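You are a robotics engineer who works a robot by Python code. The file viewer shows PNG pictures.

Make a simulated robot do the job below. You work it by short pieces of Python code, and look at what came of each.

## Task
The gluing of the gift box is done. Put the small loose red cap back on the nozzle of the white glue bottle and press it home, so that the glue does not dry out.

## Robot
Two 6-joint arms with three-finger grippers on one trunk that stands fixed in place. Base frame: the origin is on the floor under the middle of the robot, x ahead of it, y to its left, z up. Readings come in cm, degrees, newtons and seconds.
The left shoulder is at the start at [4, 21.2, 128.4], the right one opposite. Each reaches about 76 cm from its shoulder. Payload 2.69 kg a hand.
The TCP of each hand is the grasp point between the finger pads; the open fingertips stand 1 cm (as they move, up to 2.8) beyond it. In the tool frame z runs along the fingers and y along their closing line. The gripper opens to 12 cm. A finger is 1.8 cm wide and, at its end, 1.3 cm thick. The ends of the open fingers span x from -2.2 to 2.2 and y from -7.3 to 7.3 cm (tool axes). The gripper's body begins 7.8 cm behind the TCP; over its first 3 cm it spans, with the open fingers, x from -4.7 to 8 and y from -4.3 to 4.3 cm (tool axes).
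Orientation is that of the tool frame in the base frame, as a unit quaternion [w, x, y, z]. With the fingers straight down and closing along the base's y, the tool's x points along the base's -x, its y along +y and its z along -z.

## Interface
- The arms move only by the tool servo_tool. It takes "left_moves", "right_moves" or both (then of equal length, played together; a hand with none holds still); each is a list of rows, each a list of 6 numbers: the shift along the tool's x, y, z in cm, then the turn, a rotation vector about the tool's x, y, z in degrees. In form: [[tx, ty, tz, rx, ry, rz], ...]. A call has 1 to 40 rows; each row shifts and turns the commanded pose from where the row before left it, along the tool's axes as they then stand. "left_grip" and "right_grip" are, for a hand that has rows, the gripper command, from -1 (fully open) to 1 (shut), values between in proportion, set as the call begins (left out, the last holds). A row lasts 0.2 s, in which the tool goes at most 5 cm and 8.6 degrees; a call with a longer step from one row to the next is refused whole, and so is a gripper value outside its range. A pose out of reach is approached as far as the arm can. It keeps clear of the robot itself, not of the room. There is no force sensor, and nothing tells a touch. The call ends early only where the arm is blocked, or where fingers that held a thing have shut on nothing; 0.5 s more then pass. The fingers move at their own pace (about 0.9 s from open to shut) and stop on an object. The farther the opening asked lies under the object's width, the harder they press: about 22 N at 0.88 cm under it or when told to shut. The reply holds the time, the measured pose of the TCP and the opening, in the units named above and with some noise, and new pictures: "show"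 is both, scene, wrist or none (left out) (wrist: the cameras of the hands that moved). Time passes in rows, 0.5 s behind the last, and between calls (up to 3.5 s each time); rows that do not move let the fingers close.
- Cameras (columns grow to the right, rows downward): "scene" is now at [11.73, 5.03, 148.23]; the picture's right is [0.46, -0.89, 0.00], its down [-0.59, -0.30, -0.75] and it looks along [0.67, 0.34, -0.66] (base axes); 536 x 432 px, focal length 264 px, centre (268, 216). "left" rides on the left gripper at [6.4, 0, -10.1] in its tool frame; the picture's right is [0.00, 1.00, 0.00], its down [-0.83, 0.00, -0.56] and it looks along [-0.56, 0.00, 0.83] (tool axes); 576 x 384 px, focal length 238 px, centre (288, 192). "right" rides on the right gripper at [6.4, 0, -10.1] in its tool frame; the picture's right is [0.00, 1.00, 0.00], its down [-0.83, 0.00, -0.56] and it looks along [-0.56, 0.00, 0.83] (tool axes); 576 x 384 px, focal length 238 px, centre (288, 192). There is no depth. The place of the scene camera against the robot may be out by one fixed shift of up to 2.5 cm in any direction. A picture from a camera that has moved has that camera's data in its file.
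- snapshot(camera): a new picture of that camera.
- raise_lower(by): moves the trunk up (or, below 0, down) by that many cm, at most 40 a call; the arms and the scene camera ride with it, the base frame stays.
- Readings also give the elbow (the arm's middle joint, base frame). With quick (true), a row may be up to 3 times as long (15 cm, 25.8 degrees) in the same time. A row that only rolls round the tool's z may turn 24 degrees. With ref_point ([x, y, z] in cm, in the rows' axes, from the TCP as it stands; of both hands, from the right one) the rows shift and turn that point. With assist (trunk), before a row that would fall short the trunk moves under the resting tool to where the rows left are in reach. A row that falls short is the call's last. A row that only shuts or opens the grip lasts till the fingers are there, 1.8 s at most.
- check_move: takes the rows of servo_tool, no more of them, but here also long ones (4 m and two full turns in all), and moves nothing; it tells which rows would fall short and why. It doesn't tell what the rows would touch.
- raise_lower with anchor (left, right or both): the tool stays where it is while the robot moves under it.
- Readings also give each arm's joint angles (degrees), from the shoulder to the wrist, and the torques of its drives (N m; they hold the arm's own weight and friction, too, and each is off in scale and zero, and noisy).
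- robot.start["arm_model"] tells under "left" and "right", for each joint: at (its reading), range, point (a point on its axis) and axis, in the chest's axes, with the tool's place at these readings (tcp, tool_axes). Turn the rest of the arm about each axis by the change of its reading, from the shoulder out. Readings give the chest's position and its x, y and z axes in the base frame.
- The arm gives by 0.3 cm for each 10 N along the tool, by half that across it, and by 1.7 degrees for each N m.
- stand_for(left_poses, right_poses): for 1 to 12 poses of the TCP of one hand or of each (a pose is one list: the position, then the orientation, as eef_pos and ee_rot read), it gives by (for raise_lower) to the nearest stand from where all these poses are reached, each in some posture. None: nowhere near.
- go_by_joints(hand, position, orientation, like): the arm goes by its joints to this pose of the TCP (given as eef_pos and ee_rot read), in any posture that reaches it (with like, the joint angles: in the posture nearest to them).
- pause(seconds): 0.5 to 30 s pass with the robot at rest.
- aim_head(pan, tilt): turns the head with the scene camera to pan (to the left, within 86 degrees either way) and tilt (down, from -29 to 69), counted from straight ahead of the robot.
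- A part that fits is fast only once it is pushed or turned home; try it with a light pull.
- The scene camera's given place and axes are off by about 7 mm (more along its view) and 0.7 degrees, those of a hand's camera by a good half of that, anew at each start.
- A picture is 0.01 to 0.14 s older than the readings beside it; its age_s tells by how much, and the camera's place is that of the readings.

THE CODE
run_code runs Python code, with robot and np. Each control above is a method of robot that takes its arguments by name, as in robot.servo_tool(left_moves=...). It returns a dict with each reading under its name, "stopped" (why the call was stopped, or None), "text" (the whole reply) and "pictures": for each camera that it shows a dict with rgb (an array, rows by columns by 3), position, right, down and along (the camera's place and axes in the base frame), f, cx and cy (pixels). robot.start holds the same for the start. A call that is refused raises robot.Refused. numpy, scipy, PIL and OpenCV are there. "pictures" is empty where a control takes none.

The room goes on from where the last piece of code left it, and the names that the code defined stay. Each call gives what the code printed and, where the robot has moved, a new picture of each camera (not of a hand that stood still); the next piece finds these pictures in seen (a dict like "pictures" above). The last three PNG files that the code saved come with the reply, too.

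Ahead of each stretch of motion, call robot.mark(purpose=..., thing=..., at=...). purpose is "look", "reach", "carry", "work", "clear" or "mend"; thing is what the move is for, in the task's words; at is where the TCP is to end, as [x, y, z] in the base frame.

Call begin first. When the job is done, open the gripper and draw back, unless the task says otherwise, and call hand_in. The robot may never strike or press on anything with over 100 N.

Request:
begin()

```text
The code runs in /workdir/runs/start0.
time: 0.0
left_eef_pos: [29.57, 37.75, 107.53]
left_ee_rot: [0.0, 0.0, 1.0, 0.0]
left_opening: 12.0
left_joint angles: [-16.2, 116.6, 0.0, 123.4, 103.4, -62.0, 34.0]
left_joint torques: [3.87, 10.59, 0.63, -0.84, 0.02, -0.09, 0.06]
left_elbow: [10.45, 46.99, 140.22]
right_eef_pos: [45.33, -21.24, 91.11]
right_ee_rot: [0.001, -0.001, 1.0, 0.0]
right_opening: 12.02
right_joint angles: [33.7, 0.0, 0.0, 81.3, 0.0, -115.0, 0.0]
right_joint torques: [11.23, 0.09, -0.89, 5.51, 0.07, -0.03, -0.06]
right_elbow: [22.37, -21.33, 105.82]
trunk travel left (down, up): [-41.0, 8.7]
chest position: [0.07, 0.09, 128.42]
chest axes: [[1.0, 0.0, -0.0002], [0.0, 1.0, -0.0002], [0.0002, 0.0002, 1.0]]
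head pan, tilt: [27.3, 41.2]
at 0 s; pictures: scene, right, left
```

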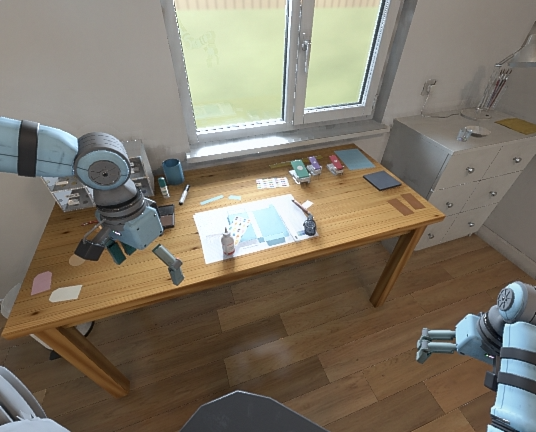

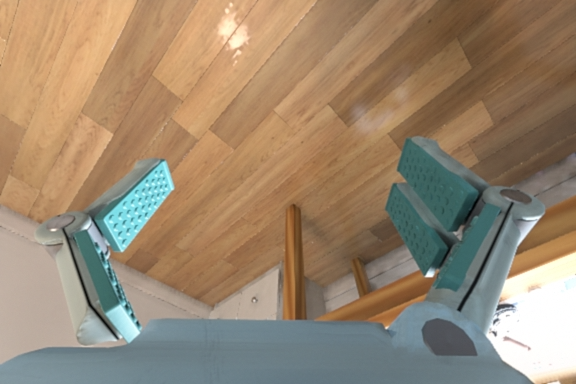

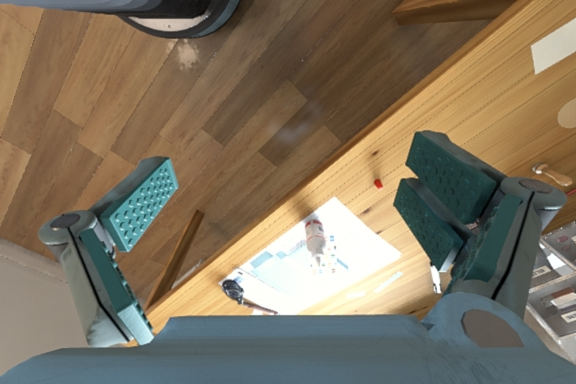

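```python
from PIL import Image
import cv2
S=robot.start
print(S.keys())
for k,p in S['pictures'].items():
    print(k,{a:(b if a!='rgb' else b.shape) for a,b in p.items()})
print(S['arm_model'])
def crop(p,x0,y0,x1,y1,s,name):
    im=Image.fromarray(p['rgb'][y0:y1,x0:x1]).resize(((x1-x0)*s,(y1-y0)*s),Image.BICUBIC); im.save(name)
crop(S['pictures']['scene'],130,170,330,310,6,'a.png')
crop(S['pictures']['left'],250,140,430,320,6,'b.png')
```

```text
dict_keys(['stopped', 'text', 'time', 'left_eef_pos', 'left_ee_rot', 'left_opening', 'left_joint angles', 'left_joint torques', 'left_elbow', 'right_eef_pos', 'right_ee_rot', 'right_opening', 'right_joint angles', 'right_joint torques', 'right_elbow', 'trunk travel left (down, up)', 'chest position', 'chest axes', 'head pan, tilt', 'pictures', 'arm_model'])
scene {'position': array([ 11.73,   5.03, 148.23]), 'right': array([ 4.583e-01, -8.888e-01,  1.000e-04]), 'down': array([-0.5851, -0.3017, -0.7527]), 'along': array([ 0.669 ,  0.3449, -0.6583]), 'f': 264.2, 'cx': 268.0, 'cy': 216.0, 'age_s': 0.049, 'rgb': (432, 536, 3)}
right {'position': array([ 39.01, -21.24, 101.14]), 'right': array([-3.9e-03,  1.0e+00,  3.0e-04]), 'down': array([0.8317, 0.003 , 0.5552]), 'along': array([ 0.5551,  0.0025, -0.8317]), 'f': 237.7, 'cx': 288.0, 'cy': 192.0, 'age_s': 0.051, 'rgb': (384, 576, 3)}
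left {'position': array([ 23.21,  37.7 , 117.82]), 'right': array([4.8e-03, 1.0e+00, 5.0e-04]), 'down': array([ 0.8312, -0.0044,  0.5559]), 'along': array([ 0.5559, -0.0022, -0.8312]), 'f': 237.7, 'cx': 288.0, 'cy': 192.0, 'age_s': 0.029, 'rgb': (384, 576, 3)}
{'left': {'at': [-16.15, 116.57, 0.0, 123.44, 103.4, -62.0, 33.95], 'range': [[-66.0, 170.0], [-23.0, 147.0], [0.0, 0.0], [2.0, 144.0], [-164.0, 164.0], [-115.0, 115.0], [-172.0, 172.0]], 'point': [[3.98, 14.72, 0.01], [3.98, 21.19, 0.01], [5.07, 29.05, 3.79], [10.29, 47.4, 11.84], [17.64, 45.7, 8.83], [29.55, 37.7, 1.21], [29.56, 37.7, -4.29]], 'axis': [[0.0, -1.0, -0.0002], [0.9606, 0.0, -0.278], [0.0, 0.0, 0.0], [-0.2486, 0.4474, -0.8591], [-0.7331, 0.4928, 0.4688], [-0.5582, -0.8297, -0.0008], [-0.0011, -0.0003, 1.0]], 'slides': [False, False, False, False, False, False, False], 'tcp': [29.58, 37.71, -20.83], 'tool_axes': [[-1.0, -0.0004, -0.0011], [-0.0004, 1.0, 0.0003], [0.0011, 0.0003, -1.0]]}, 'right': {'at': [33.67, 0.0, 0.0, 81.32, 0.0, -115.0, 0.0], 'range': [[-66.0, 170.0], [-23.0, 147.0], [0.0, 0.0], [2.0, 144.0], [-164.0, 164.0], [-115.0, 115.0], [-172.0, 172.0]], 'point': [[3.98, -14.76, 0.01], [3.98, -21.23, 0.01], [8.86, -21.23, -7.31], [22.54, -21.22, -22.85], [30.64, -21.22, -22.13], [45.36, -21.22, -15.26], [45.36, -21.22, -20.76]], 'axis': [[0.0, -1.0, -0.0002], [-0.8321, 0.0001, -0.5546], [0.0, 0.0, 0.0], [0.0, -1.0, -0.0002], [0.9063, -0.0001, 0.4227], [0.0, -1.0, -0.0001], [0.0001, 0.0001, -1.0]], 'slides': [False, False, False, False, False, False, False], 'tcp': [45.37, -21.22, -37.3], 'tool_axes': [[-1.0, 0.0, -0.0001], [0.0, 1.0, 0.0001], [0.0001, 0.0001, -1.0]]}}
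at 0 s; pictures: a.png, b.png
```

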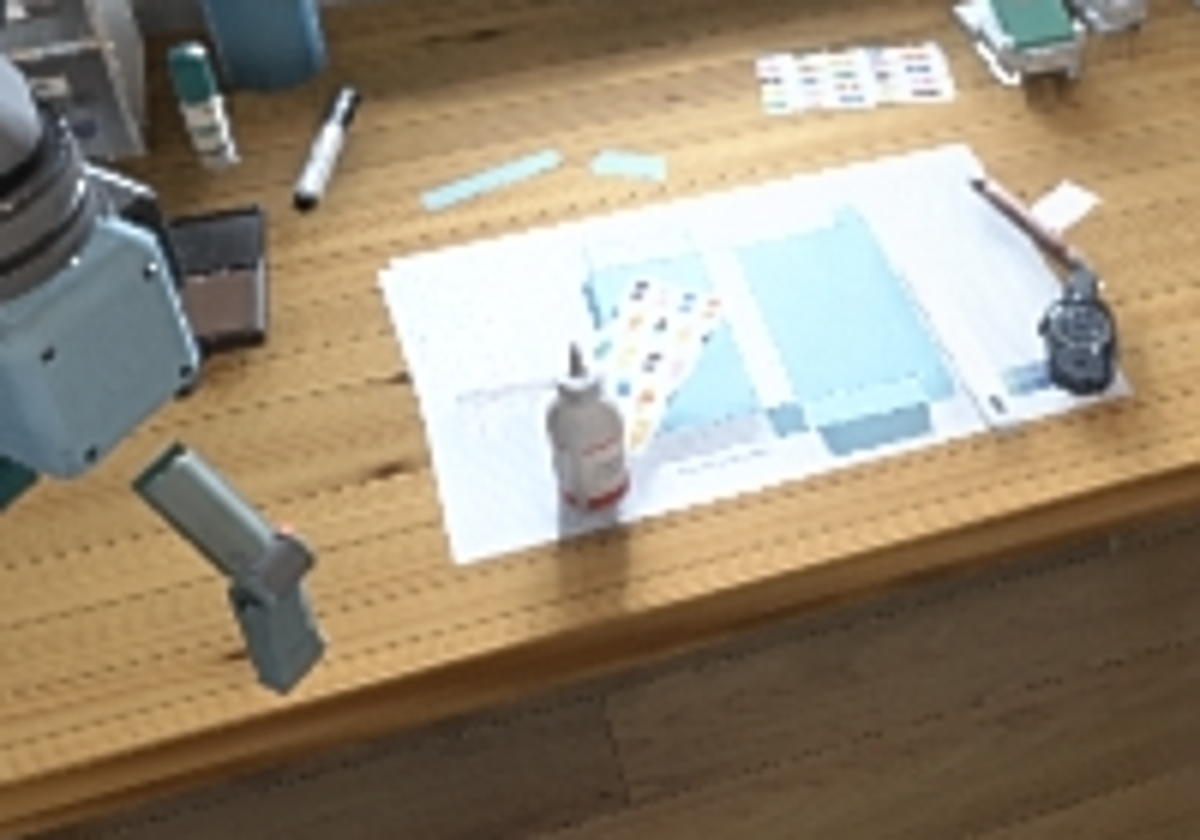

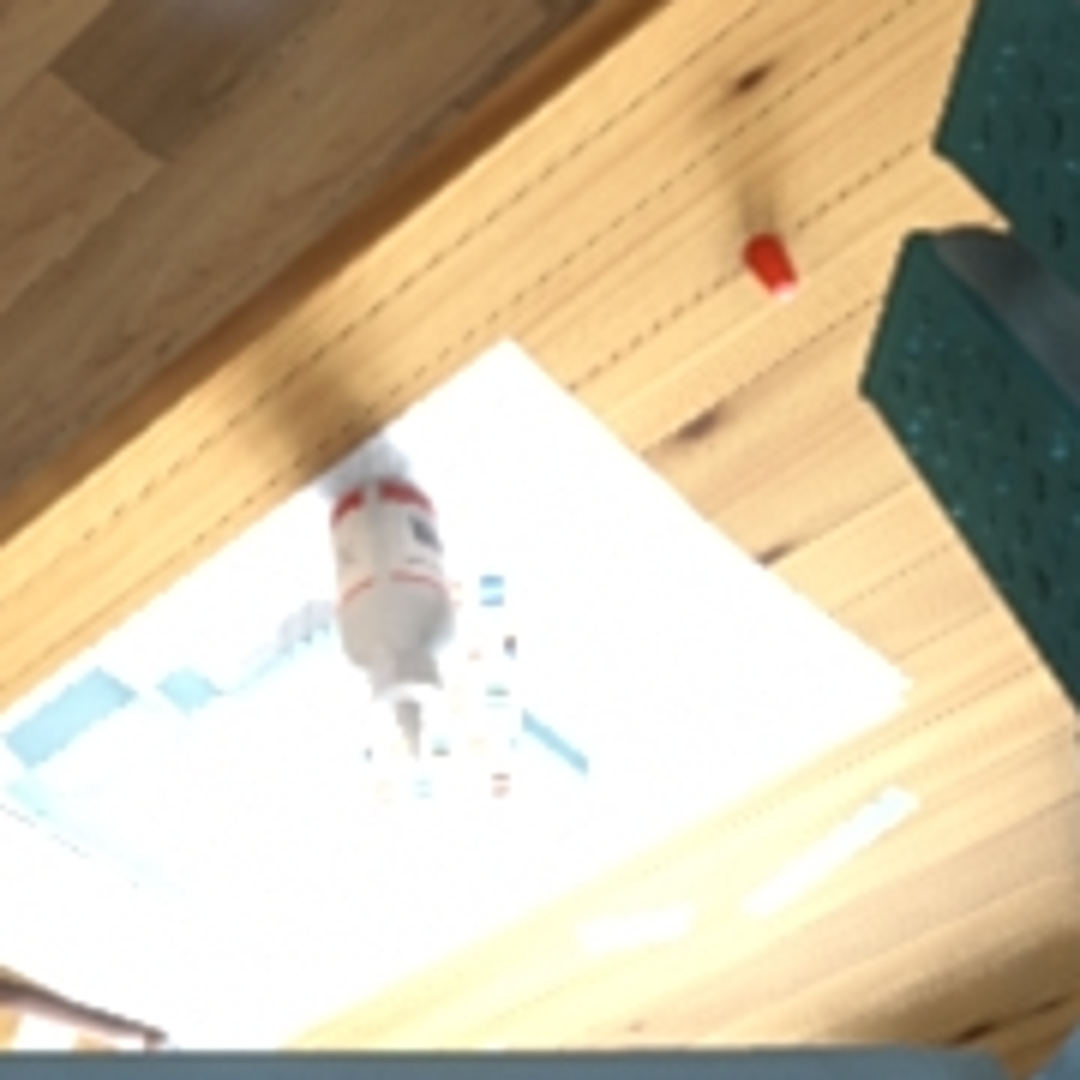

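```python
from scipy.spatial.transform import Rotation as Rot
np.set_printoptions(precision=3,suppress=True)
def ray(p,u,v):
    d=p['along']+p['right']*(u-p['cx'])/p['f']+p['down']*(v-p['cy'])/p['f']
    return np.array(p['position'],float),d/np.linalg.norm(d)
def tri(*obs):
    A=np.zeros((3,3));b=np.zeros(3);rs=[]
    for p,u,v in obs:
        o,d=ray(p,u,v);M=np.eye(3)-np.outer(d,d);A+=M;b+=M@o;rs.append((o,M))
    X=np.linalg.solve(A,b)
    return X,[round(float(np.linalg.norm(M@(X-o))),2) for o,M in rs]
def onz(p,u,v,z):
    o,d=ray(p,u,v);return o+d*(z-o[2])/d[2]
def proj(p,X):
    r=np.array(X)-p['position'];z=r@p['along']
    return np.array([p['cx']+p['f']*(r@p['right'])/z,p['cy']+p['f']*(r@p['down'])/z])
s0=S['pictures']['scene'];l0=S['pictures']['left']
print('tip',tri((s0,225.7,227),(l0,319,266.2)))
print('corner',tri((s0,205.8,263.8),(l0,334.5,196.3)))
print('corner2',tri((s0,193.3,215),(l0,401.3,255)))
print('knot',tri((s0,130+385/6,170+470/6),(l0,250+700/6,140+425/6)))
print('knot2',tri((s0,130+235/6,170+657/6),(l0,250+752/6,140+78/6)))
print('cap top',tri((s0,177.8,258.3),(l0,380.5,188.3)))
for z in (74,75,76): print(onz(l0,377,182,z), onz(l0,313.5,225,z), onz(s0,229,252,z))
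for u,v in [(3,337),(445,217),(355,145)]: print(onz(s0,u,v,75))
```

```text
tip (array([57.999, 43.472, 90.97 ]), [1.03, 1.03])
corner (array([49.116, 46.447, 81.727]), [0.65, 0.65])
corner2 (array([64.646, 63.247, 82.741]), [1.2, 1.2])
knot (array([51.619, 52.66 , 83.114]), [0.77, 0.77])
knot2 (array([38.743, 51.067, 84.253]), [0.18, 0.18])
cap top (array([44.816, 52.895, 85.545]), [0.58, 0.58])
[50.019 56.8   74.   ] [62.255 43.772 74.   ] [62.619 47.467 74.   ]
[49.408 56.364 75.   ] [61.364 43.633 75.   ] [61.933 46.895 75.   ]
[48.796 55.928 76.   ] [60.473 43.494 76.   ] [61.247 46.324 76.   ]
[ 7.448 85.202 75.   ]
[119.603 -22.851  75.   ]
[168.657  26.437  75.   ]
at 0 s; pictures: none, as the robot has not moved
```

```python
from PIL import ImageDraw
def q2R(q): return Rot.from_quat([q[1],q[2],q[3],q[0]]).as_matrix()
def R2q(R):
    q=Rot.from_matrix(R).as_quat();return [float(q[3]),float(q[0]),float(q[1]),float(q[2])]
def cropm(p,x0,y0,x1,y1,s,name,pts=(),rgb=None):
    a=p['rgb'] if rgb is None else rgb
    im=Image.fromarray(np.clip(a[y0:y1,x0:x1],0,255).astype(np.uint8)).resize(((x1-x0)*s,(y1-y0)*s),Image.BICUBIC);d=ImageDraw.Draw(im)
    for X in pts:
        u,v=proj(p,X) if len(X)==3 else X
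        u=(u-x0)*s;v=(v-y0)*s;d.ellipse([u-2,v-2,u+2,v+2],fill=(255,0,255))
    im.save(name)
def tips(h):
    P=np.array(S[h+'_eef_pos']);R=q2R(S[h+'_ee_rot'])
    return [P+R@np.array(t) for t in [(-.9,-6,1),(.9,-6,1),(-.9,-7.3,1),(.9,-7.3,1),(-2.2,6,1),(2.2,6,1),(-2.2,7.3,1),(2.2,7.3,1),(-.4,6,1),(.4,6,1)]]
cropm(s0,60,190,220,310,7,'a.png',tips('left'))
cropm(s0,400,300,500,380,10,'b.png',tips('right'))
r0=S['pictures']['right']
cropm(r0,60,120,560,300,3,'c.png',tips('right'))
```

```text
at 0 s; pictures: a.png, b.png, c.png
```

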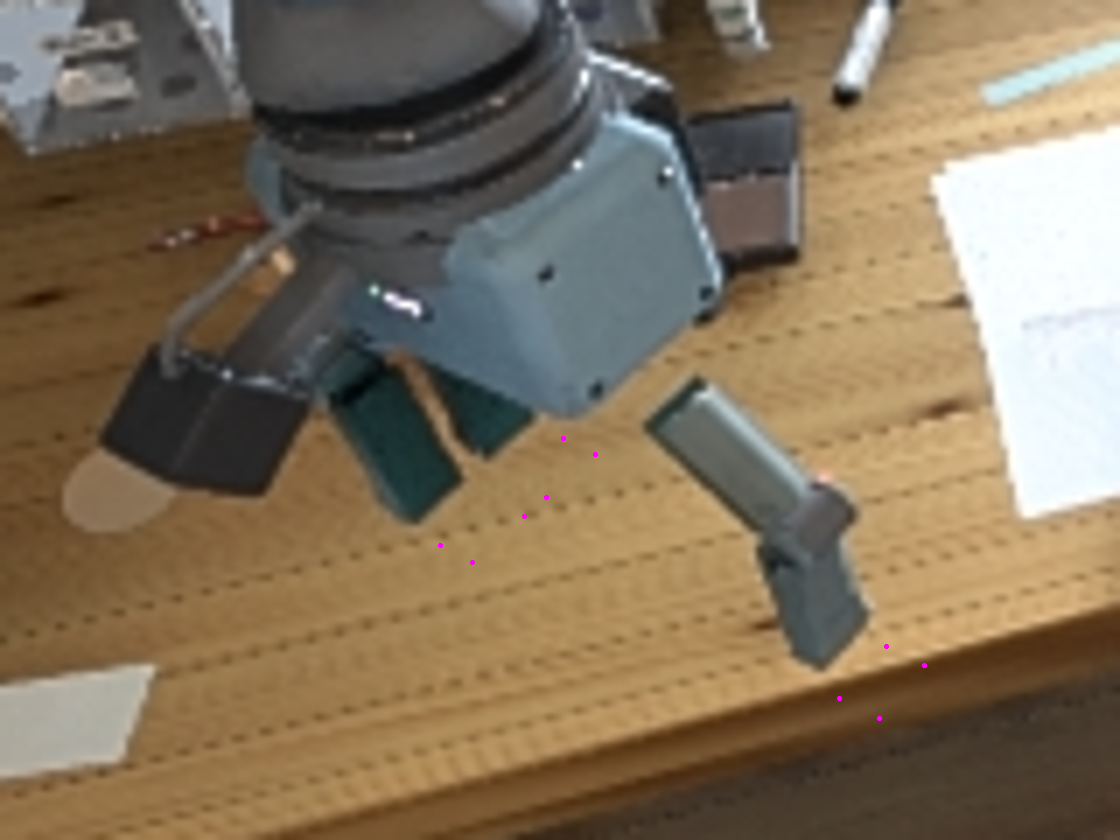

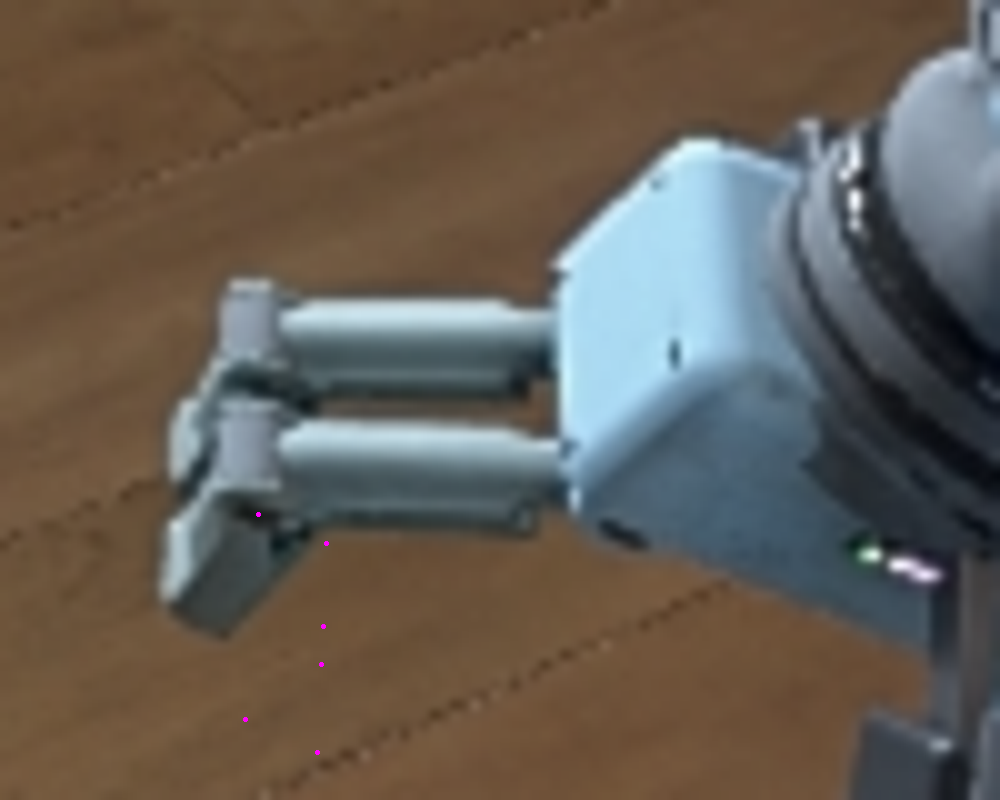

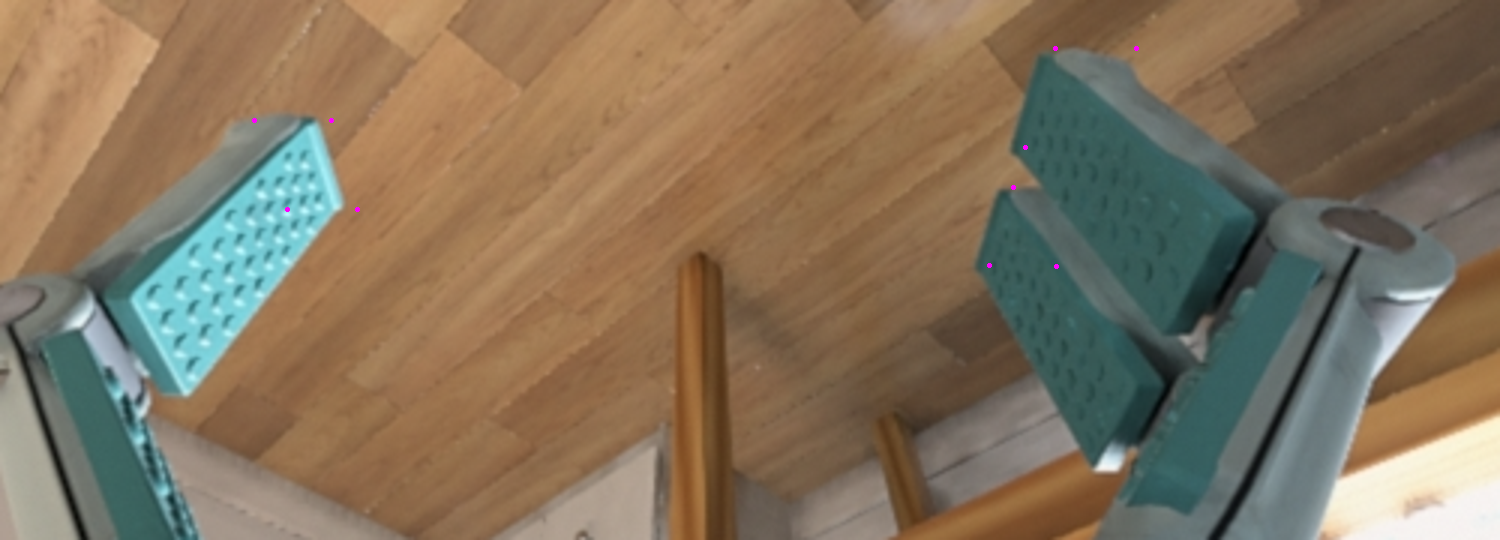

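```python
from scipy.optimize import least_squares
def T(h,t,St=None):
    St=St or S
    return np.array(St[h+'_eef_pos'])+q2R(St[h+'_ee_rot'])@np.array(t,float)
known=[(T('left',t),(60+u/7,190+v/7)) for t,u,v in [((2.2,6,1),415,522),((.4,6,1),463,480),((-.4,6,1),487,457),((-2.2,6,1),533,416),((.9,-7.3,1),822,670),((-.9,-7.3,1),870,615)]]
known+=[(T('right',t),(400+u/10,300+v/10)) for t,u,v in [((2.2,7.3,1),160,600),((2.2,6,1),222,637),((-2.2,7.3,1),175,400)]]
pairs=[((225.7,227),(319,266.2)),((205.8,263.8),(334.5,196.3)),((193.3,215),(401.3,255)),((130+385/6,170+470/6),(250+700/6,140+425/6)),((130+235/6,170+657/6),(250+752/6,140+78/6)),((130+400/6,170+377/6),(250+772/6,140+555/6)),((130+492/6,170+180/6),(250+832/6,140+852/6)),((130+628/6,170+165/6),(250+635/6,140+928/6))]
def adj(p,x):
    R=Rot.from_rotvec(np.radians(x[3:6])).as_matrix();q=dict(p);q['position']=p['position']+x[:3]
    for k in('right','down','along'):q[k]=R@p[k]
    return q
def res(x):
    s=adj(s0,x);l=adj(l0,x[6:12]);r=[]
    for X,uv in known:r+=list((proj(s,X)-uv)/0.8)
    for a,b in pairs:
        X,_=tri((s,*a),(l,*b));r+=list((proj(s,X)-a)/.5)+list((proj(l,X)-b)/.5)
    r+=list(x[:3]/1.6)+list(x[3:6]/.5)+list(x[6:9]/.25)+list(x[9:12]/.3)
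    return r
f=least_squares(res,np.zeros(12));print(f.x,np.round(f.fun,1))
s0c=adj(s0,f.x);l0c=adj(l0,f.x[6:]);xs=f.x.copy()
for a,b in pairs:print(tri((s0c,*a),(l0c,*b)))
print('cap',tri((s0c,177.8,258.3),(l0c,380.5,188.3)))
```

```text
[-0.305 -1.3   -0.78  -0.127  0.379 -1.069 -0.063  0.088  0.076  0.06
 -0.028  0.14 ] [-0.4  0.2  0.3 -0.5  0.   0.1  0.5 -0.3 -0.1 -0.1 -0.5  0.3 -0.3  0.3
  0.7 -0.5 -0.5  0.5  0.   0.1  0.1  0.2 -0.1  0.2  0.1  0.3 -0.   0.1
  0.1  0.  -0.   0.1  0.1  0.   0.1 -0.3  0.  -0.7 -0.   0.1  0.1  0.2
 -0.1 -0.2 -0.3 -0.4  0.1  0.2  0.2  0.2 -0.2 -0.8 -0.5 -0.3  0.8 -2.1
 -0.3  0.4  0.3  0.2 -0.1  0.5]
(array([61.368, 43.863, 87.144]), [0.02, 0.02])
(array([52.939, 47.978, 75.194]), [0.03, 0.03])
(array([70.364, 66.686, 76.453]), [0.01, 0.01])
(array([56.375, 55.43 , 75.96 ]), [0.01, 0.01])
(array([42.505, 54.756, 75.352]), [0.06, 0.06])
(array([63.216, 59.636, 75.75 ]), [0.02, 0.02])
(array([83.341, 66.922, 75.06 ]), [0.06, 0.06])
(array([88.135, 57.968, 76.058]), [0.04, 0.04])
cap (array([49.47 , 56.61 , 77.326]), [0.0, 0.0])
at 0 s; pictures: none, as the robot has not moved
```

```python
AM=S['arm_model']['left']
def fk(q,am=AM):
    R=np.eye(3);t=np.zeros(3);pts=[]
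    for i in range(7):
        a=np.array(am['axis'][i]);p=np.array(am['point'][i]);pts.append(R@p+t)
        if np.linalg.norm(a)<.1:continue
        Ri=Rot.from_rotvec(a/np.linalg.norm(a)*np.radians(q[i]-am['at'][i])).as_matrix()
        t=t+R@(p-Ri@p);R=R@Ri
    return R@np.array(am['tcp'])+t,R@np.array(am['tool_axes']).T,pts
def ik(P,R,chest,q0,am=AM):
    idx=[0,1,3,4,5,6];lo=np.array(am['range'])[idx,0];hi=np.array(am['range'])[idx,1]
    def r(x):
        q=np.zeros(7);q[idx]=x;p,Rr,_=fk(q,am)
        return np.r_[p+chest-P,np.degrees(Rot.from_matrix(Rr@R.T).as_rotvec())*.5]
    f=least_squares(r,np.clip(np.array(q0,float)[idx],lo+.01,hi-.01),bounds=(lo,hi));q=np.zeros(7);q[idx]=f.x
    return q,np.linalg.norm(f.fun)
def ori(az,tilt):
    t=np.radians(tilt);z=np.array([np.sin(t),0,-np.cos(t)]);y=np.array([0,1.,0]);x=np.cross(y,z)
    return Rot.from_euler('z',az,degrees=True).as_matrix()@np.c_[x,y,z]
for e in (2,5,10,15,20,30,40):
    _,_,pts=fk([0,0,0,e,0,0,0]);print(e,np.linalg.norm(pts[5]-pts[1]))
q0=S['left_joint angles']
for tilt in (20,25,28,30,35):
  for h in (100,105,110):
    ch=np.array([.07,.09,h]);out=[]
    for P,az in (((48.6,56,78.5),38),((60.5,43.5,91),22),((60.5,43.5,87),22)):
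        q,e=ik(np.array(P),ori(az,tilt),ch,[60,40,0,50,30,-70,0]);out.append((np.round(q).astype(int).tolist(),round(e,2)))
    print(tilt,h,out)
for tilt in (22,25,28,32):
    print(tilt,robot.stand_for(left_poses=[[48.6,56,78.5]+R2q(ori(38,tilt)),[60.5,43.5,91]+R2q(ori(22,tilt)),[60.5,43.5,87]+R2q(ori(22,tilt))])['text'])
```

```text
2 53.28026548495293
5 53.3832811626023
10 53.47448134049084
15 53.464927785863416
20 53.35463924167619
30 52.83292017553288
40 51.913420565917576
20 100 [([54, 43, 0, 60, 22, -100, 13], np.float64(0.0)), ([97, 21, 0, 12, -3, -88, 0], np.float64(0.72)), ([93, 21, 0, 12, -1, -85, 0], np.float64(0.15))]
20 105 [([48, 43, 0, 58, 24, -92, 14], np.float64(0.0)), ([92, 21, 0, 12, -1, -84, 1], np.float64(0.05)), ([81, 22, 0, 24, 3, -86, 1], np.float64(0.0))]
20 110 [([44, 41, 0, 53, 24, -84, 14], np.float64(0.0)), ([80, 22, 0, 25, 3, -86, 1], np.float64(0.0)), ([75, 22, 0, 24, 5, -81, 2], np.float64(0.0))]
25 100 [([48, 45, 0, 69, 26, -97, 17], np.float64(0.0)), ([86, 22, 0, 34, 1, -96, 1], np.float64(0.0)), ([79, 22, 0, 41, 4, -95, 2], np.float64(0.0))]
25 105 [([41, 44, 0, 67, 26, -90, 19], np.float64(0.0)), ([77, 22, 0, 42, 5, -95, 3], np.float64(0.0)), ([71, 23, 0, 44, 6, -92, 4], np.float64(0.0))]
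25 110 [([37, 42, 0, 62, 26, -81, 18], np.float64(0.0)), ([70, 23, 0, 45, 7, -90, 4], np.float64(0.0)), ([65, 23, 0, 44, 8, -86, 4], np.float64(0.0))]
28 100 [([44, 47, 0, 73, 27, -95, 20], np.float64(0.0)), ([81, 22, 0, 44, 3, -98, 2], np.float64(0.0)), ([74, 23, 0, 49, 6, -96, 3], np.float64(0.0))]
28 105 [([38, 45, 0, 71, 27, -87, 21], np.float64(0.0)), ([72, 23, 0, 50, 6, -96, 4], np.float64(0.0)), ([67, 23, 0, 52, 8, -92, 5], np.float64(0.0))]
28 110 [([34, 43, 0, 66, 26, -79, 21], np.float64(0.0)), ([65, 23, 0, 52, 8, -91, 5], np.float64(0.0)), ([61, 23, 0, 51, 9, -86, 6], np.float64(0.0))]
30 100 [([42, 47, 0, 76, 28, -94, 22], np.float64(0.0)), ([78, 23, 0, 50, 4, -99, 3], np.float64(0.0)), ([72, 23, 0, 54, 6, -96, 4], np.float64(0.0))]
30 105 [([35, 46, 0, 73, 27, -86, 23], np.float64(0.0)), ([70, 23, 0, 54, 7, -96, 4], np.float64(0.0)), ([64, 24, 0, 56, 8, -92, 6], np.float64(0.0))]
30 110 [([32, 44, 0, 69, 26, -78, 23], np.float64(0.0)), ([63, 24, 0, 56, 9, -91, 6], np.float64(0.0)), ([59, 24, 0, 55, 10, -85, 7], np.float64(0.0))]
35 100 [([36, 49, 0, 82, 28, -89, 26], np.float64(0.0)), ([72, 24, 0, 60, 6, -99, 4], np.float64(0.0)), ([66, 24, 0, 63, 8, -96, 6], np.float64(0.0))]
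35 105 [([30, 48, 0, 79, 27, -81, 27], np.float64(0.0)), ([64, 24, 0, 64, 9, -95, 6], np.float64(0.0)), ([59, 25, 0, 65, 10, -90, 8], np.float64(0.0))]
35 110 [([26, 44, 0, 74, 25, -73, 27], np.float64(0.0)), ([58, 25, 0, 65, 10, -89, 8], np.float64(0.0)), ([53, 24, 0, 63, 11, -83, 9], np.float64(0.0))]
22 by: None
25 by: None
28 by: -20.0
32 by: -20.0
at 0 s; pictures: scene
```

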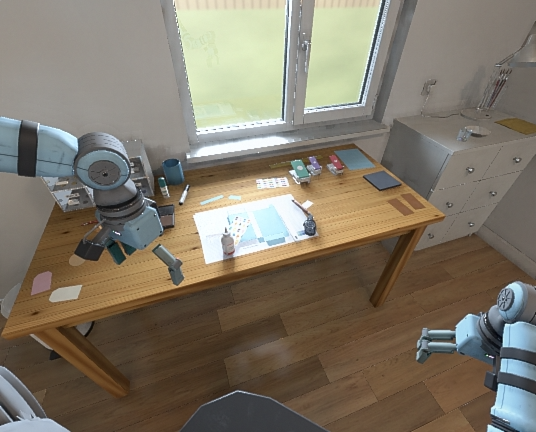

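```python
def avg(cam,n=6):
    ps=[robot.snapshot(camera=cam)['pictures'][cam] for _ in range(n)]
    p=dict(ps[-1]);p['rgb']=np.mean([q['rgb'].astype(float) for q in ps],0)
    for k in('position','right','down','along'):p[k]=np.mean([q[k] for q in ps],0)
    return p
L0=avg('left');S0=avg('scene')
robot.mark(purpose='reach',thing='small red cap',at=[29.6,37.8,87.5])
r=robot.raise_lower(by=-20);print(r['text'])
L1=avg('left');S1=avg('scene')
print(L1['position'],S1['position'])
```

```text
time: 3.0
left_eef_pos: [29.63, 37.82, 87.66]
left_ee_rot: [0.0, 0.0, 1.0, 0.0]
left_opening: 12.0
left_joint angles: [-16.1, 116.7, 0.0, 123.3, 103.6, -62.0, 33.8]
left_joint torques: [3.59, 10.08, 0.71, -0.83, -0.08, 0.01, 0.09]
left_elbow: [10.15, 47.24, 120.48]
right_eef_pos: [45.27, -21.18, 71.22]
right_ee_rot: [0.001, -0.001, 1.0, 0.0]
right_opening: 12.02
right_joint angles: [33.8, 0.0, 0.0, 81.4, -0.1, -115.2, 0.0]
right_joint torques: [10.9, -0.19, -0.76, 5.26, 0.06, -0.02, -0.06]
right_elbow: [22.58, -21.38, 85.65]
trunk travel left (down, up): [-21.0, 28.7]
chest position: [0.0, 0.0, 108.39]
chest axes: [[1.0, 0.0, -0.0001], [0.0, 1.0, -0.0001], [0.0001, 0.0001, 1.0]]
head pan, tilt: [27.3, 41.2]
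[23.22 37.78 97.85] [ 11.71   5.02 128.27]
at 3 s; pictures: scene, right, left
```

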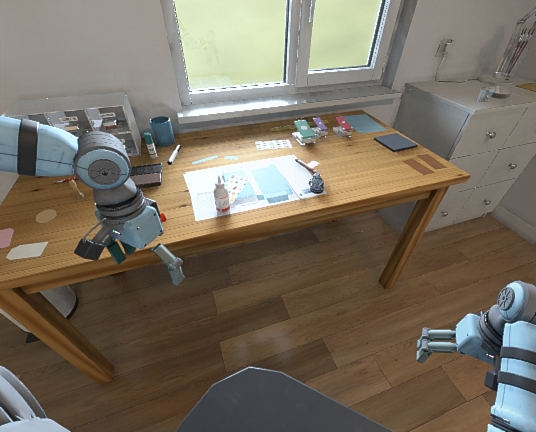

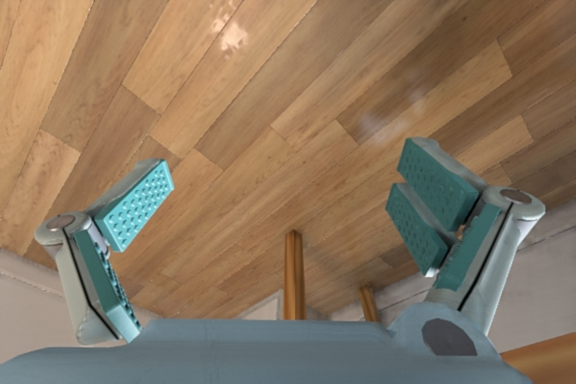

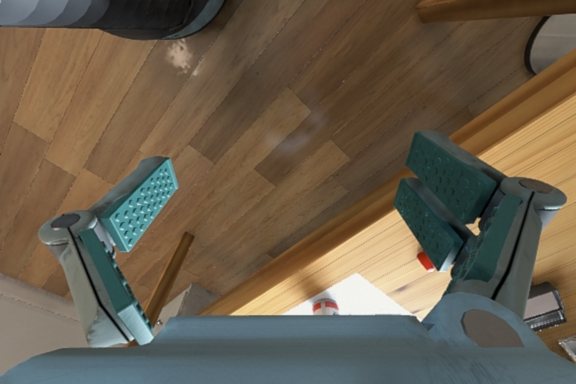

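```python
cropm(L1,340,220,460,320,9,'a.png')
cropm(L0,325,140,405,240,9,'b.png')
cropm(S1,150,160,250,230,11,'c.png')
```

```text
at 3 s; pictures: a.png, b.png, c.png
```

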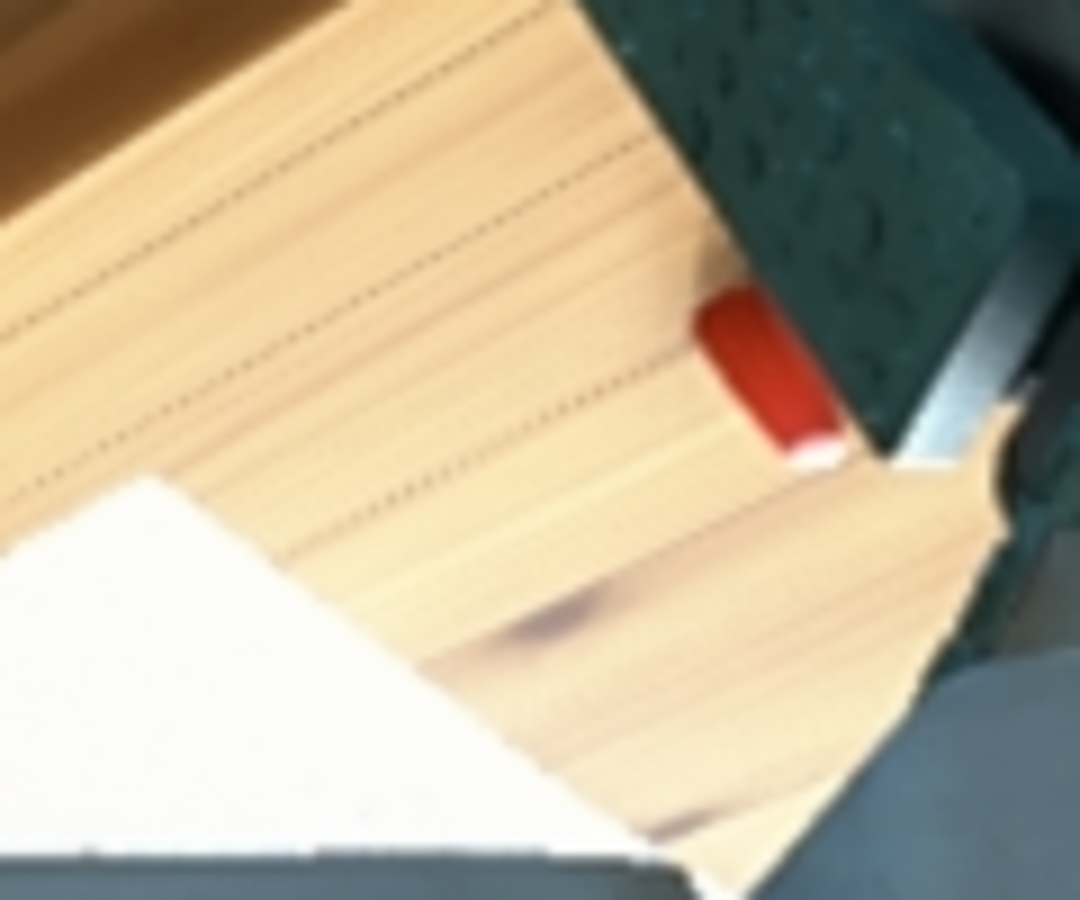

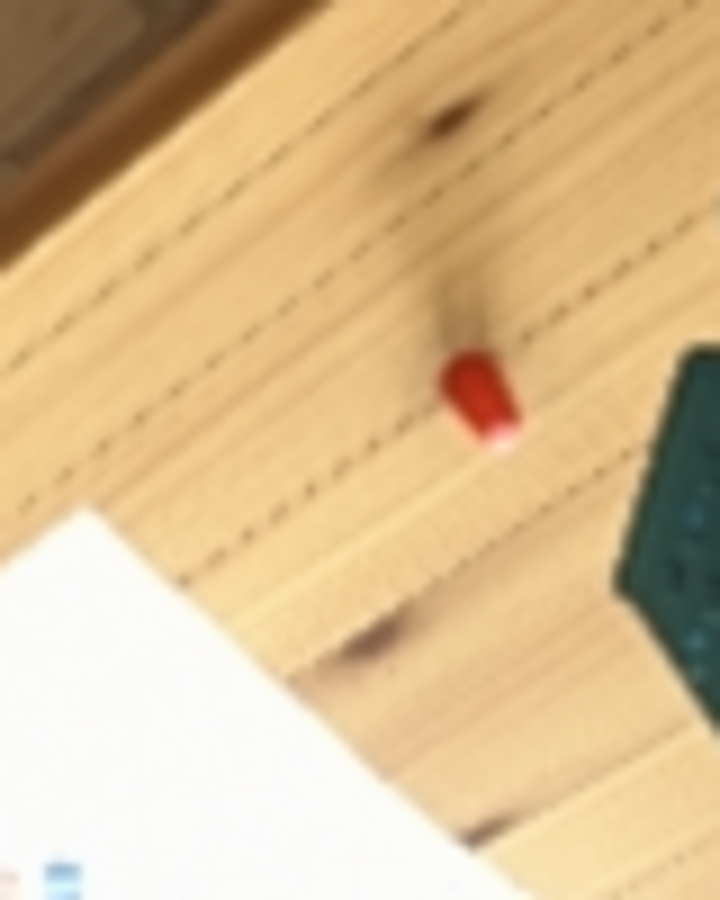

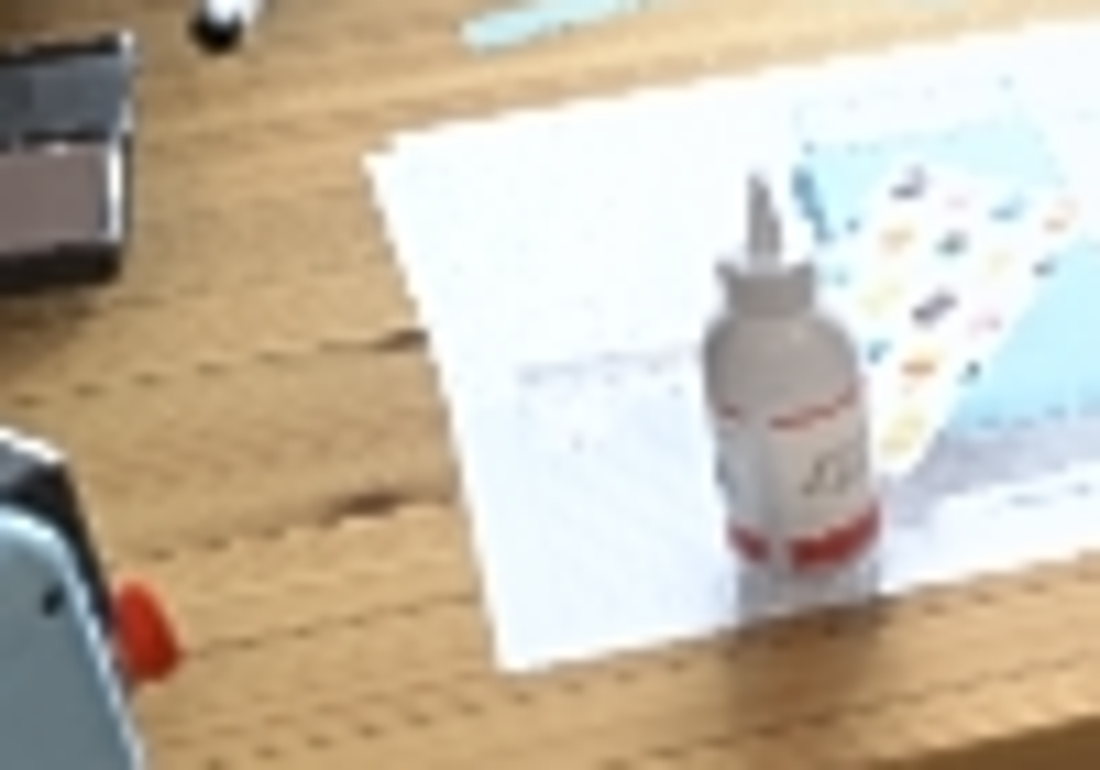

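```python
print('corner',tri((L1,340+150/9,220+473/9),(L0,325+87/9,140+507/9)))
print('knot',tri((L1,340+553/9,220+620/9),(L0,325+373/9,140+643/9)))
print('cap top',tri((L1,340+818/9,220+450/9),(L0,325+503/9,140+434/9)))
S1c=adj(S1,xs)
print('tip',tri((S1c,150+758/11,160+170/11),(s0c,225.7,227),(L0,319,266.2)))
print('corner',tri((S1c,150+503/11,160+672/11),(s0c,205.8,263.8)))
from scipy.spatial.transform import Slerp
def rows_from(poses,P,R):
    rows=[]
    for P2,R2 in poses:
        rows.append([float(v) for v in np.r_[R.T@(P2-P),np.degrees(Rot.from_matrix(R.T@R2).as_rotvec())]]);P,R=P2,R2
    return rows
def path(P,R,P2,R2,n,ctrl=(),ease=True):
    sl=Slerp([0,1],Rot.from_matrix([R,R2]));out=[]
    for i in range(1,n+1):
        s=i/n
        if ease:s=.35*s+.65*(3*s*s-2*s**3)
        s=min(s,1.)
        pts=[np.array(P,float)]+[np.array(c,float) for c in ctrl]+[np.array(P2,float)]
        while len(pts)>1:pts=[a*(1-s)+b*s for a,b in zip(pts,pts[1:])]
        out.append((pts[0],sl(s).as_matrix()))
    return out
CP=np.array(r['left_eef_pos']);CR=q2R(r['left_ee_rot'])
RG=ori(22,28)
Ppre=np.array([49.2,56.2,76.2])-RG@np.array([.65,0,2.7])+np.array([-1.8,-.7,7])
print(Ppre)
rows=rows_from(path(CP,CR,Ppre,RG,12),CP,CR)
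print(robot.check_move(left_moves=rows)['text'])
for tl in (22,24,26,28):
    Rr=ori(22,tl);off=Rr@np.array([.65,0,2.7])
    print(tl,robot.check_move(left_moves=rows_from([(Ppre,Rr),(np.array([49.2,56.2,76.2])-off,Rr),(np.array([53,52,88])-off,Rr),(np.array([61.5,43.9,90])-off,Rr),(np.array([61.5,43.9,85])-off,Rr)],CP,CR))['text'])
```

```text
corner (array([52.971, 47.842, 75.084]), [0.04, 0.04])
knot (array([57.353, 55.683, 74.881]), [0.1, 0.1])
cap top (array([49.265, 56.395, 77.564]), [0.08, 0.08])
tip (array([61.298, 43.655, 87.222]), [0.11, 0.15, 0.09])
corner (array([53.304, 48.232, 74.718]), [0.08, 0.08])
[46.757 55.24  85.889]
every row is in reach
22 left hand would fall short: row 2, 4, 5 (row 2: joint 1, 4 at its end (1 is at the shoulder); short by 1.3 cm and 0.0 degrees; another posture of the arm reaches the last pose; with assist the robot looks for a place from which the rows are in reach)
24 left hand would fall short: row 2, 4, 5 (row 2: joint 1, 4 at its end (1 is at the shoulder); short by 0.7 cm and 0.0 degrees; another posture of the arm reaches the last pose; with assist the robot looks for a place from which the rows are in reach)
26 left hand would fall short: row 4, 5 (row 4: joint 2 at its end (1 is at the shoulder); short by 7.5 cm and 0.0 degrees; another posture of the arm reaches the last pose; with assist the robot looks for a place from which the rows are in reach)
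28 left hand would fall short: row 4, 5 (row 4: joint 2 at its end (1 is at the shoulder); short by 7.0 cm and 0.0 degrees; another posture of the arm reaches the last pose; with assist the robot looks for a place from which the rows are in reach)
at 3 s; pictures: scene
```

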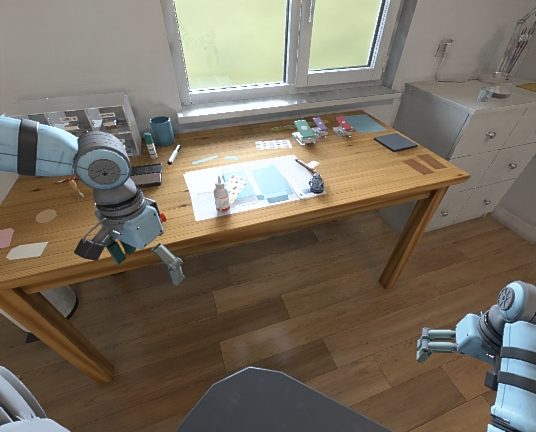

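```python
ch=np.array(r['chest position']);qa=np.array(r['left_joint angles'])
for Pp in (Ppre,np.array([44,54,85.])):
    qb,e=ik(Pp,RG,ch,[40,44,0,67,26,-85,19]);print(qb,e)
    for s in np.linspace(0,1,11):
        p,Rr,pts=fk(qa+(qb-qa)*s);p=p+ch
        low=min((p+Rr@np.array(t))[2] for t in [(2.2,7.3,1),(2.2,-7.3,1),(-2.2,7.3,1),(-2.2,-7.3,1),(8,4.3,-7.8),(8,-4.3,-7.8)])
        print(round(s,1),p,Rr[:,2],round(low,1),'elbow',pts[3]+ch)
```

```text
[ 34.616  54.679   0.     78.046  43.874 -89.657   9.809] 1.2933760417893542e-12
0.0 [29.627 37.743 87.634] [ 0.001  0.001 -1.   ] 86.6 elbow [ 10.296  47.37  120.293]
0.1 [32.759 40.668 88.726] [ 0.129  0.023 -0.991] 87.3 elbow [  8.665  48.64  117.952]
0.2 [35.351 43.698 89.782] [ 0.238  0.053 -0.97 ] 88.0 elbow [  7.49   49.589 115.32 ]
0.3 [37.431 46.705 90.624] [ 0.327  0.086 -0.941] 88.5 elbow [  6.817  50.206 112.493]
0.4 [39.076 49.543 91.111] [ 0.394  0.12  -0.911] 88.8 elbow [  6.676  50.483 109.577]
0.5 [40.407 52.057 91.153] [ 0.439  0.151 -0.886] 88.8 elbow [  7.073  50.417 106.682]
0.6 [41.56  54.097 90.723] [ 0.466  0.176 -0.867] 88.3 elbow [  7.992  50.009 103.915]
0.7 [42.674 55.527 89.859] [ 0.476  0.193 -0.858] 87.5 elbow [  9.398  49.263 101.38 ]
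0.8 [43.867 56.235 88.663] [ 0.472  0.199 -0.859] 86.4 elbow [11.234 48.189 99.171]
0.9 [45.217 56.15  87.281] [ 0.458  0.193 -0.868] 85.2 elbow [13.428 46.799 97.369]
1.0 [46.757 55.24  85.889] [ 0.435  0.176 -0.883] 84.0 elbow [15.891 45.108 96.039]
[ 22.582  62.068   0.     88.422  52.017 -85.431  19.027] 7.386924908903267e-13
0.0 [29.627 37.743 87.634] [ 0.001  0.001 -1.   ] 86.6 elbow [ 10.296  47.37  120.293]
0.1 [32.057 40.028 88.24 ] [ 0.102  0.016 -0.995] 86.9 elbow [  8.94   48.506 118.197]
0.2 [34.17  42.372 88.797] [ 0.191  0.035 -0.981] 87.2 elbow [  7.883  49.393 115.889]
0.3 [35.974 44.708 89.217] [ 0.267  0.058 -0.962] 87.4 elbow [  7.157  50.024 113.422]
0.4 [37.498 46.956 89.428] [ 0.33   0.083 -0.94 ] 87.4 elbow [  6.781  50.394 110.856]
0.5 [38.791 49.032 89.374] [ 0.378  0.108 -0.919] 87.2 elbow [  6.768  50.498 108.252]
0.6 [39.913 50.85  89.023] [ 0.412  0.132 -0.901] 86.9 elbow [  7.118  50.335 105.673]
0.7 [40.933 52.325 88.372] [ 0.434  0.152 -0.888] 86.2 elbow [  7.821  49.908 103.181]
0.8 [41.916 53.383 87.447] [ 0.444  0.166 -0.881] 85.3 elbow [  8.859  49.22  100.834]
0.9 [42.923 53.957 86.298] [ 0.444  0.175 -0.879] 84.3 elbow [10.203 48.277 98.69 ]
1.0 [44. 54. 85.] [ 0.435  0.176 -0.883] 83.1 elbow [11.815 47.089 96.798]
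at 3 s; pictures: none, as the robot has not moved
```

```python
P1=np.array([44.5,54.2,86.0])
qb,e=ik(P1,RG,ch,[30,55,0,80,45,-85,19])
robot.mark(purpose='reach',thing='small red cap',at=P1.tolist())
r=robot.go_by_joints(hand='left',position=P1.tolist(),orientation=R2q(RG),like=qb.tolist());print(r['text'])
CP=P1.copy();CR=RG.copy()
L2=avg('left');S2=avg('scene')
for tl in (20,22,24,26,28):
    Rr=ori(22,tl);off=Rr@np.array([.65,0,2.7])
    print(tl,robot.check_move(left_moves=rows_from([(Ppre,Rr),(np.array([49.2,56.2,76.0])-off,Rr),(np.array([53,52,88])-off,Rr),(np.array([61.5,43.9,90])-off,Rr),(np.array([61.5,43.9,85])-off,Rr)],CP,CR))['text'])
cropm(L2,0,0,576,384,2,'a.png')
```

```text
time: 4.8
left_eef_pos: [44.48, 54.12, 86.04]
left_ee_rot: [0.236, -0.184, 0.953, 0.044]
left_opening: 12.0
left_joint angles: [26.3, 60.7, 0.0, 86.8, 50.8, -88.1, 17.1]
left_joint torques: [5.15, 13.44, 0.69, 3.24, -0.3, 0.69, 0.05]
left_elbow: [12.85, 46.75, 96.86]
right_eef_pos: [45.41, -21.18, 71.12]
right_ee_rot: [0.001, -0.001, 1.0, 0.0]
right_opening: 12.02
right_joint angles: [33.7, -0.1, 0.0, 81.4, -0.1, -115.1, 0.0]
right_joint torques: [11.83, -0.08, -0.83, 5.19, 0.11, -0.05, -0.06]
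right_elbow: [22.58, -21.38, 85.65]
trunk travel left (down, up): [-21.0, 28.7]
chest position: [0.01, 0.01, 108.41]
chest axes: [[1.0, -0.0001, -0.0002], [0.0001, 1.0, -0.0002], [0.0002, 0.0002, 1.0]]
head pan, tilt: [27.3, 41.2]
20 left hand would fall short: row 4, 5 (row 4: the arm is stretched; short by 1.4 cm and 0.0 degrees; no clear posture reaches the last pose from here; it does with the tool turned by [6.0, -14.0, 0.0] degrees about the base axes; with assist the robot looks for a place from which the rows are in reach)
22 every row is in reach
24 every row is in reach
26 every row is in reach
28 every row is in reach
at 5 s; pictures: scene, left, a.png
```

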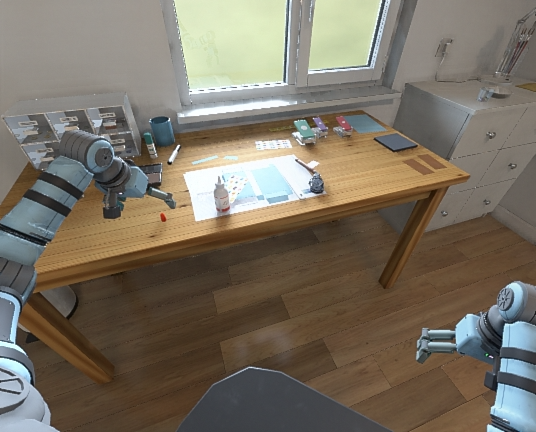

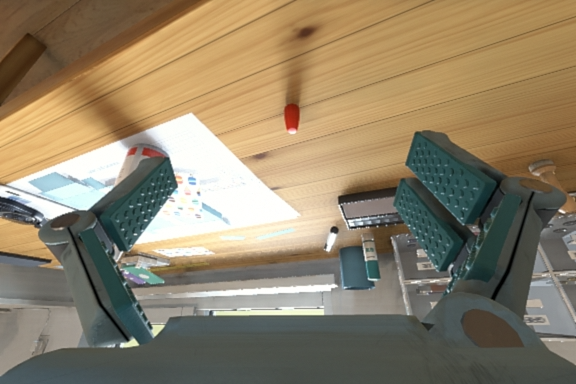

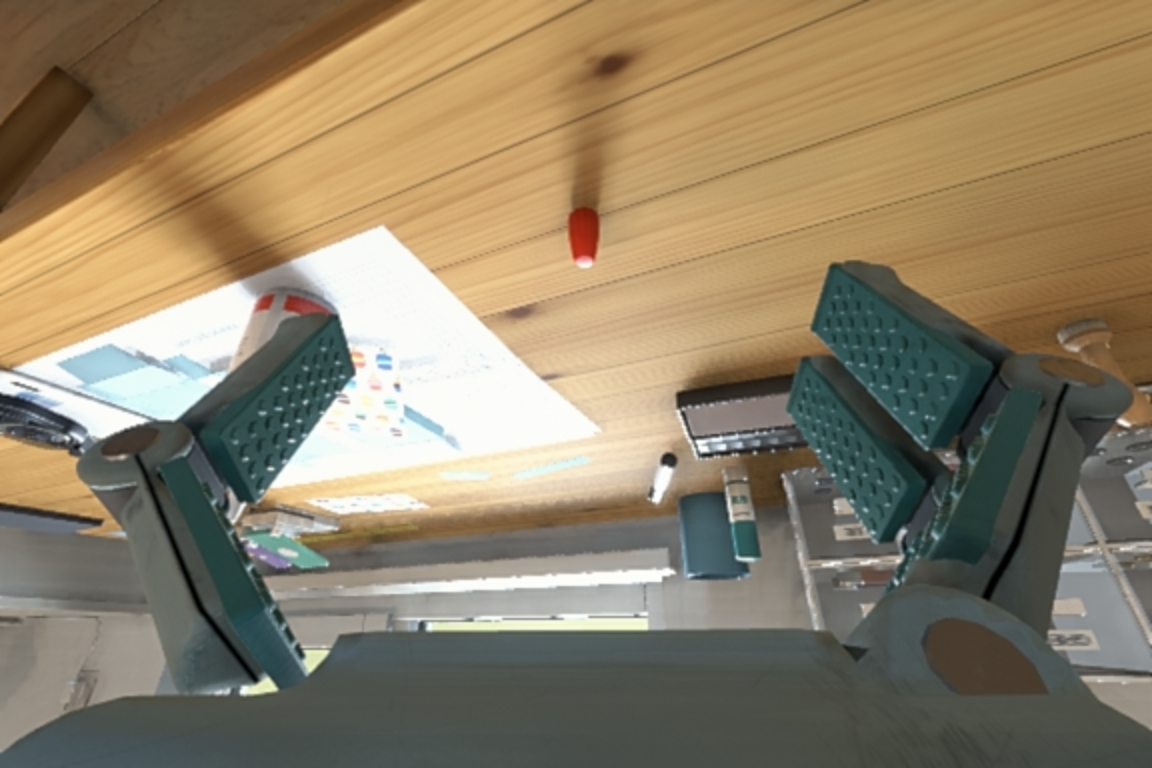

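```python
cropm(L2,267,93,317,143,18,'a.png',[[49.265,56.395,77.564],[49.265,56.395,75]])
cropm(L2,380,120,480,260,8,'b.png')
cropm(L2,90,100,210,260,7,'c.png')
print(tri((L1,340+818/9,220+450/9),(L0,325+503/9,140+434/9),(L2,292.3,131)))
print('corner',tri((L1,340+150/9,220+473/9),(L0,325+87/9,140+507/9),(L2,191.7,112.7)))
print('knot',tri((L0,325+450/9,140+120/9),(L2,305.5,32.5)))
```

```text
(array([49.381, 56.535, 77.381]), [0.07, 0.13, 0.1])
corner (array([53.109, 47.911, 74.876]), [0.08, 0.06, 0.09])
knot (array([43.369, 55.174, 73.6  ]), [0.1, 0.1])
at 5 s; pictures: a.png, b.png, c.png
```

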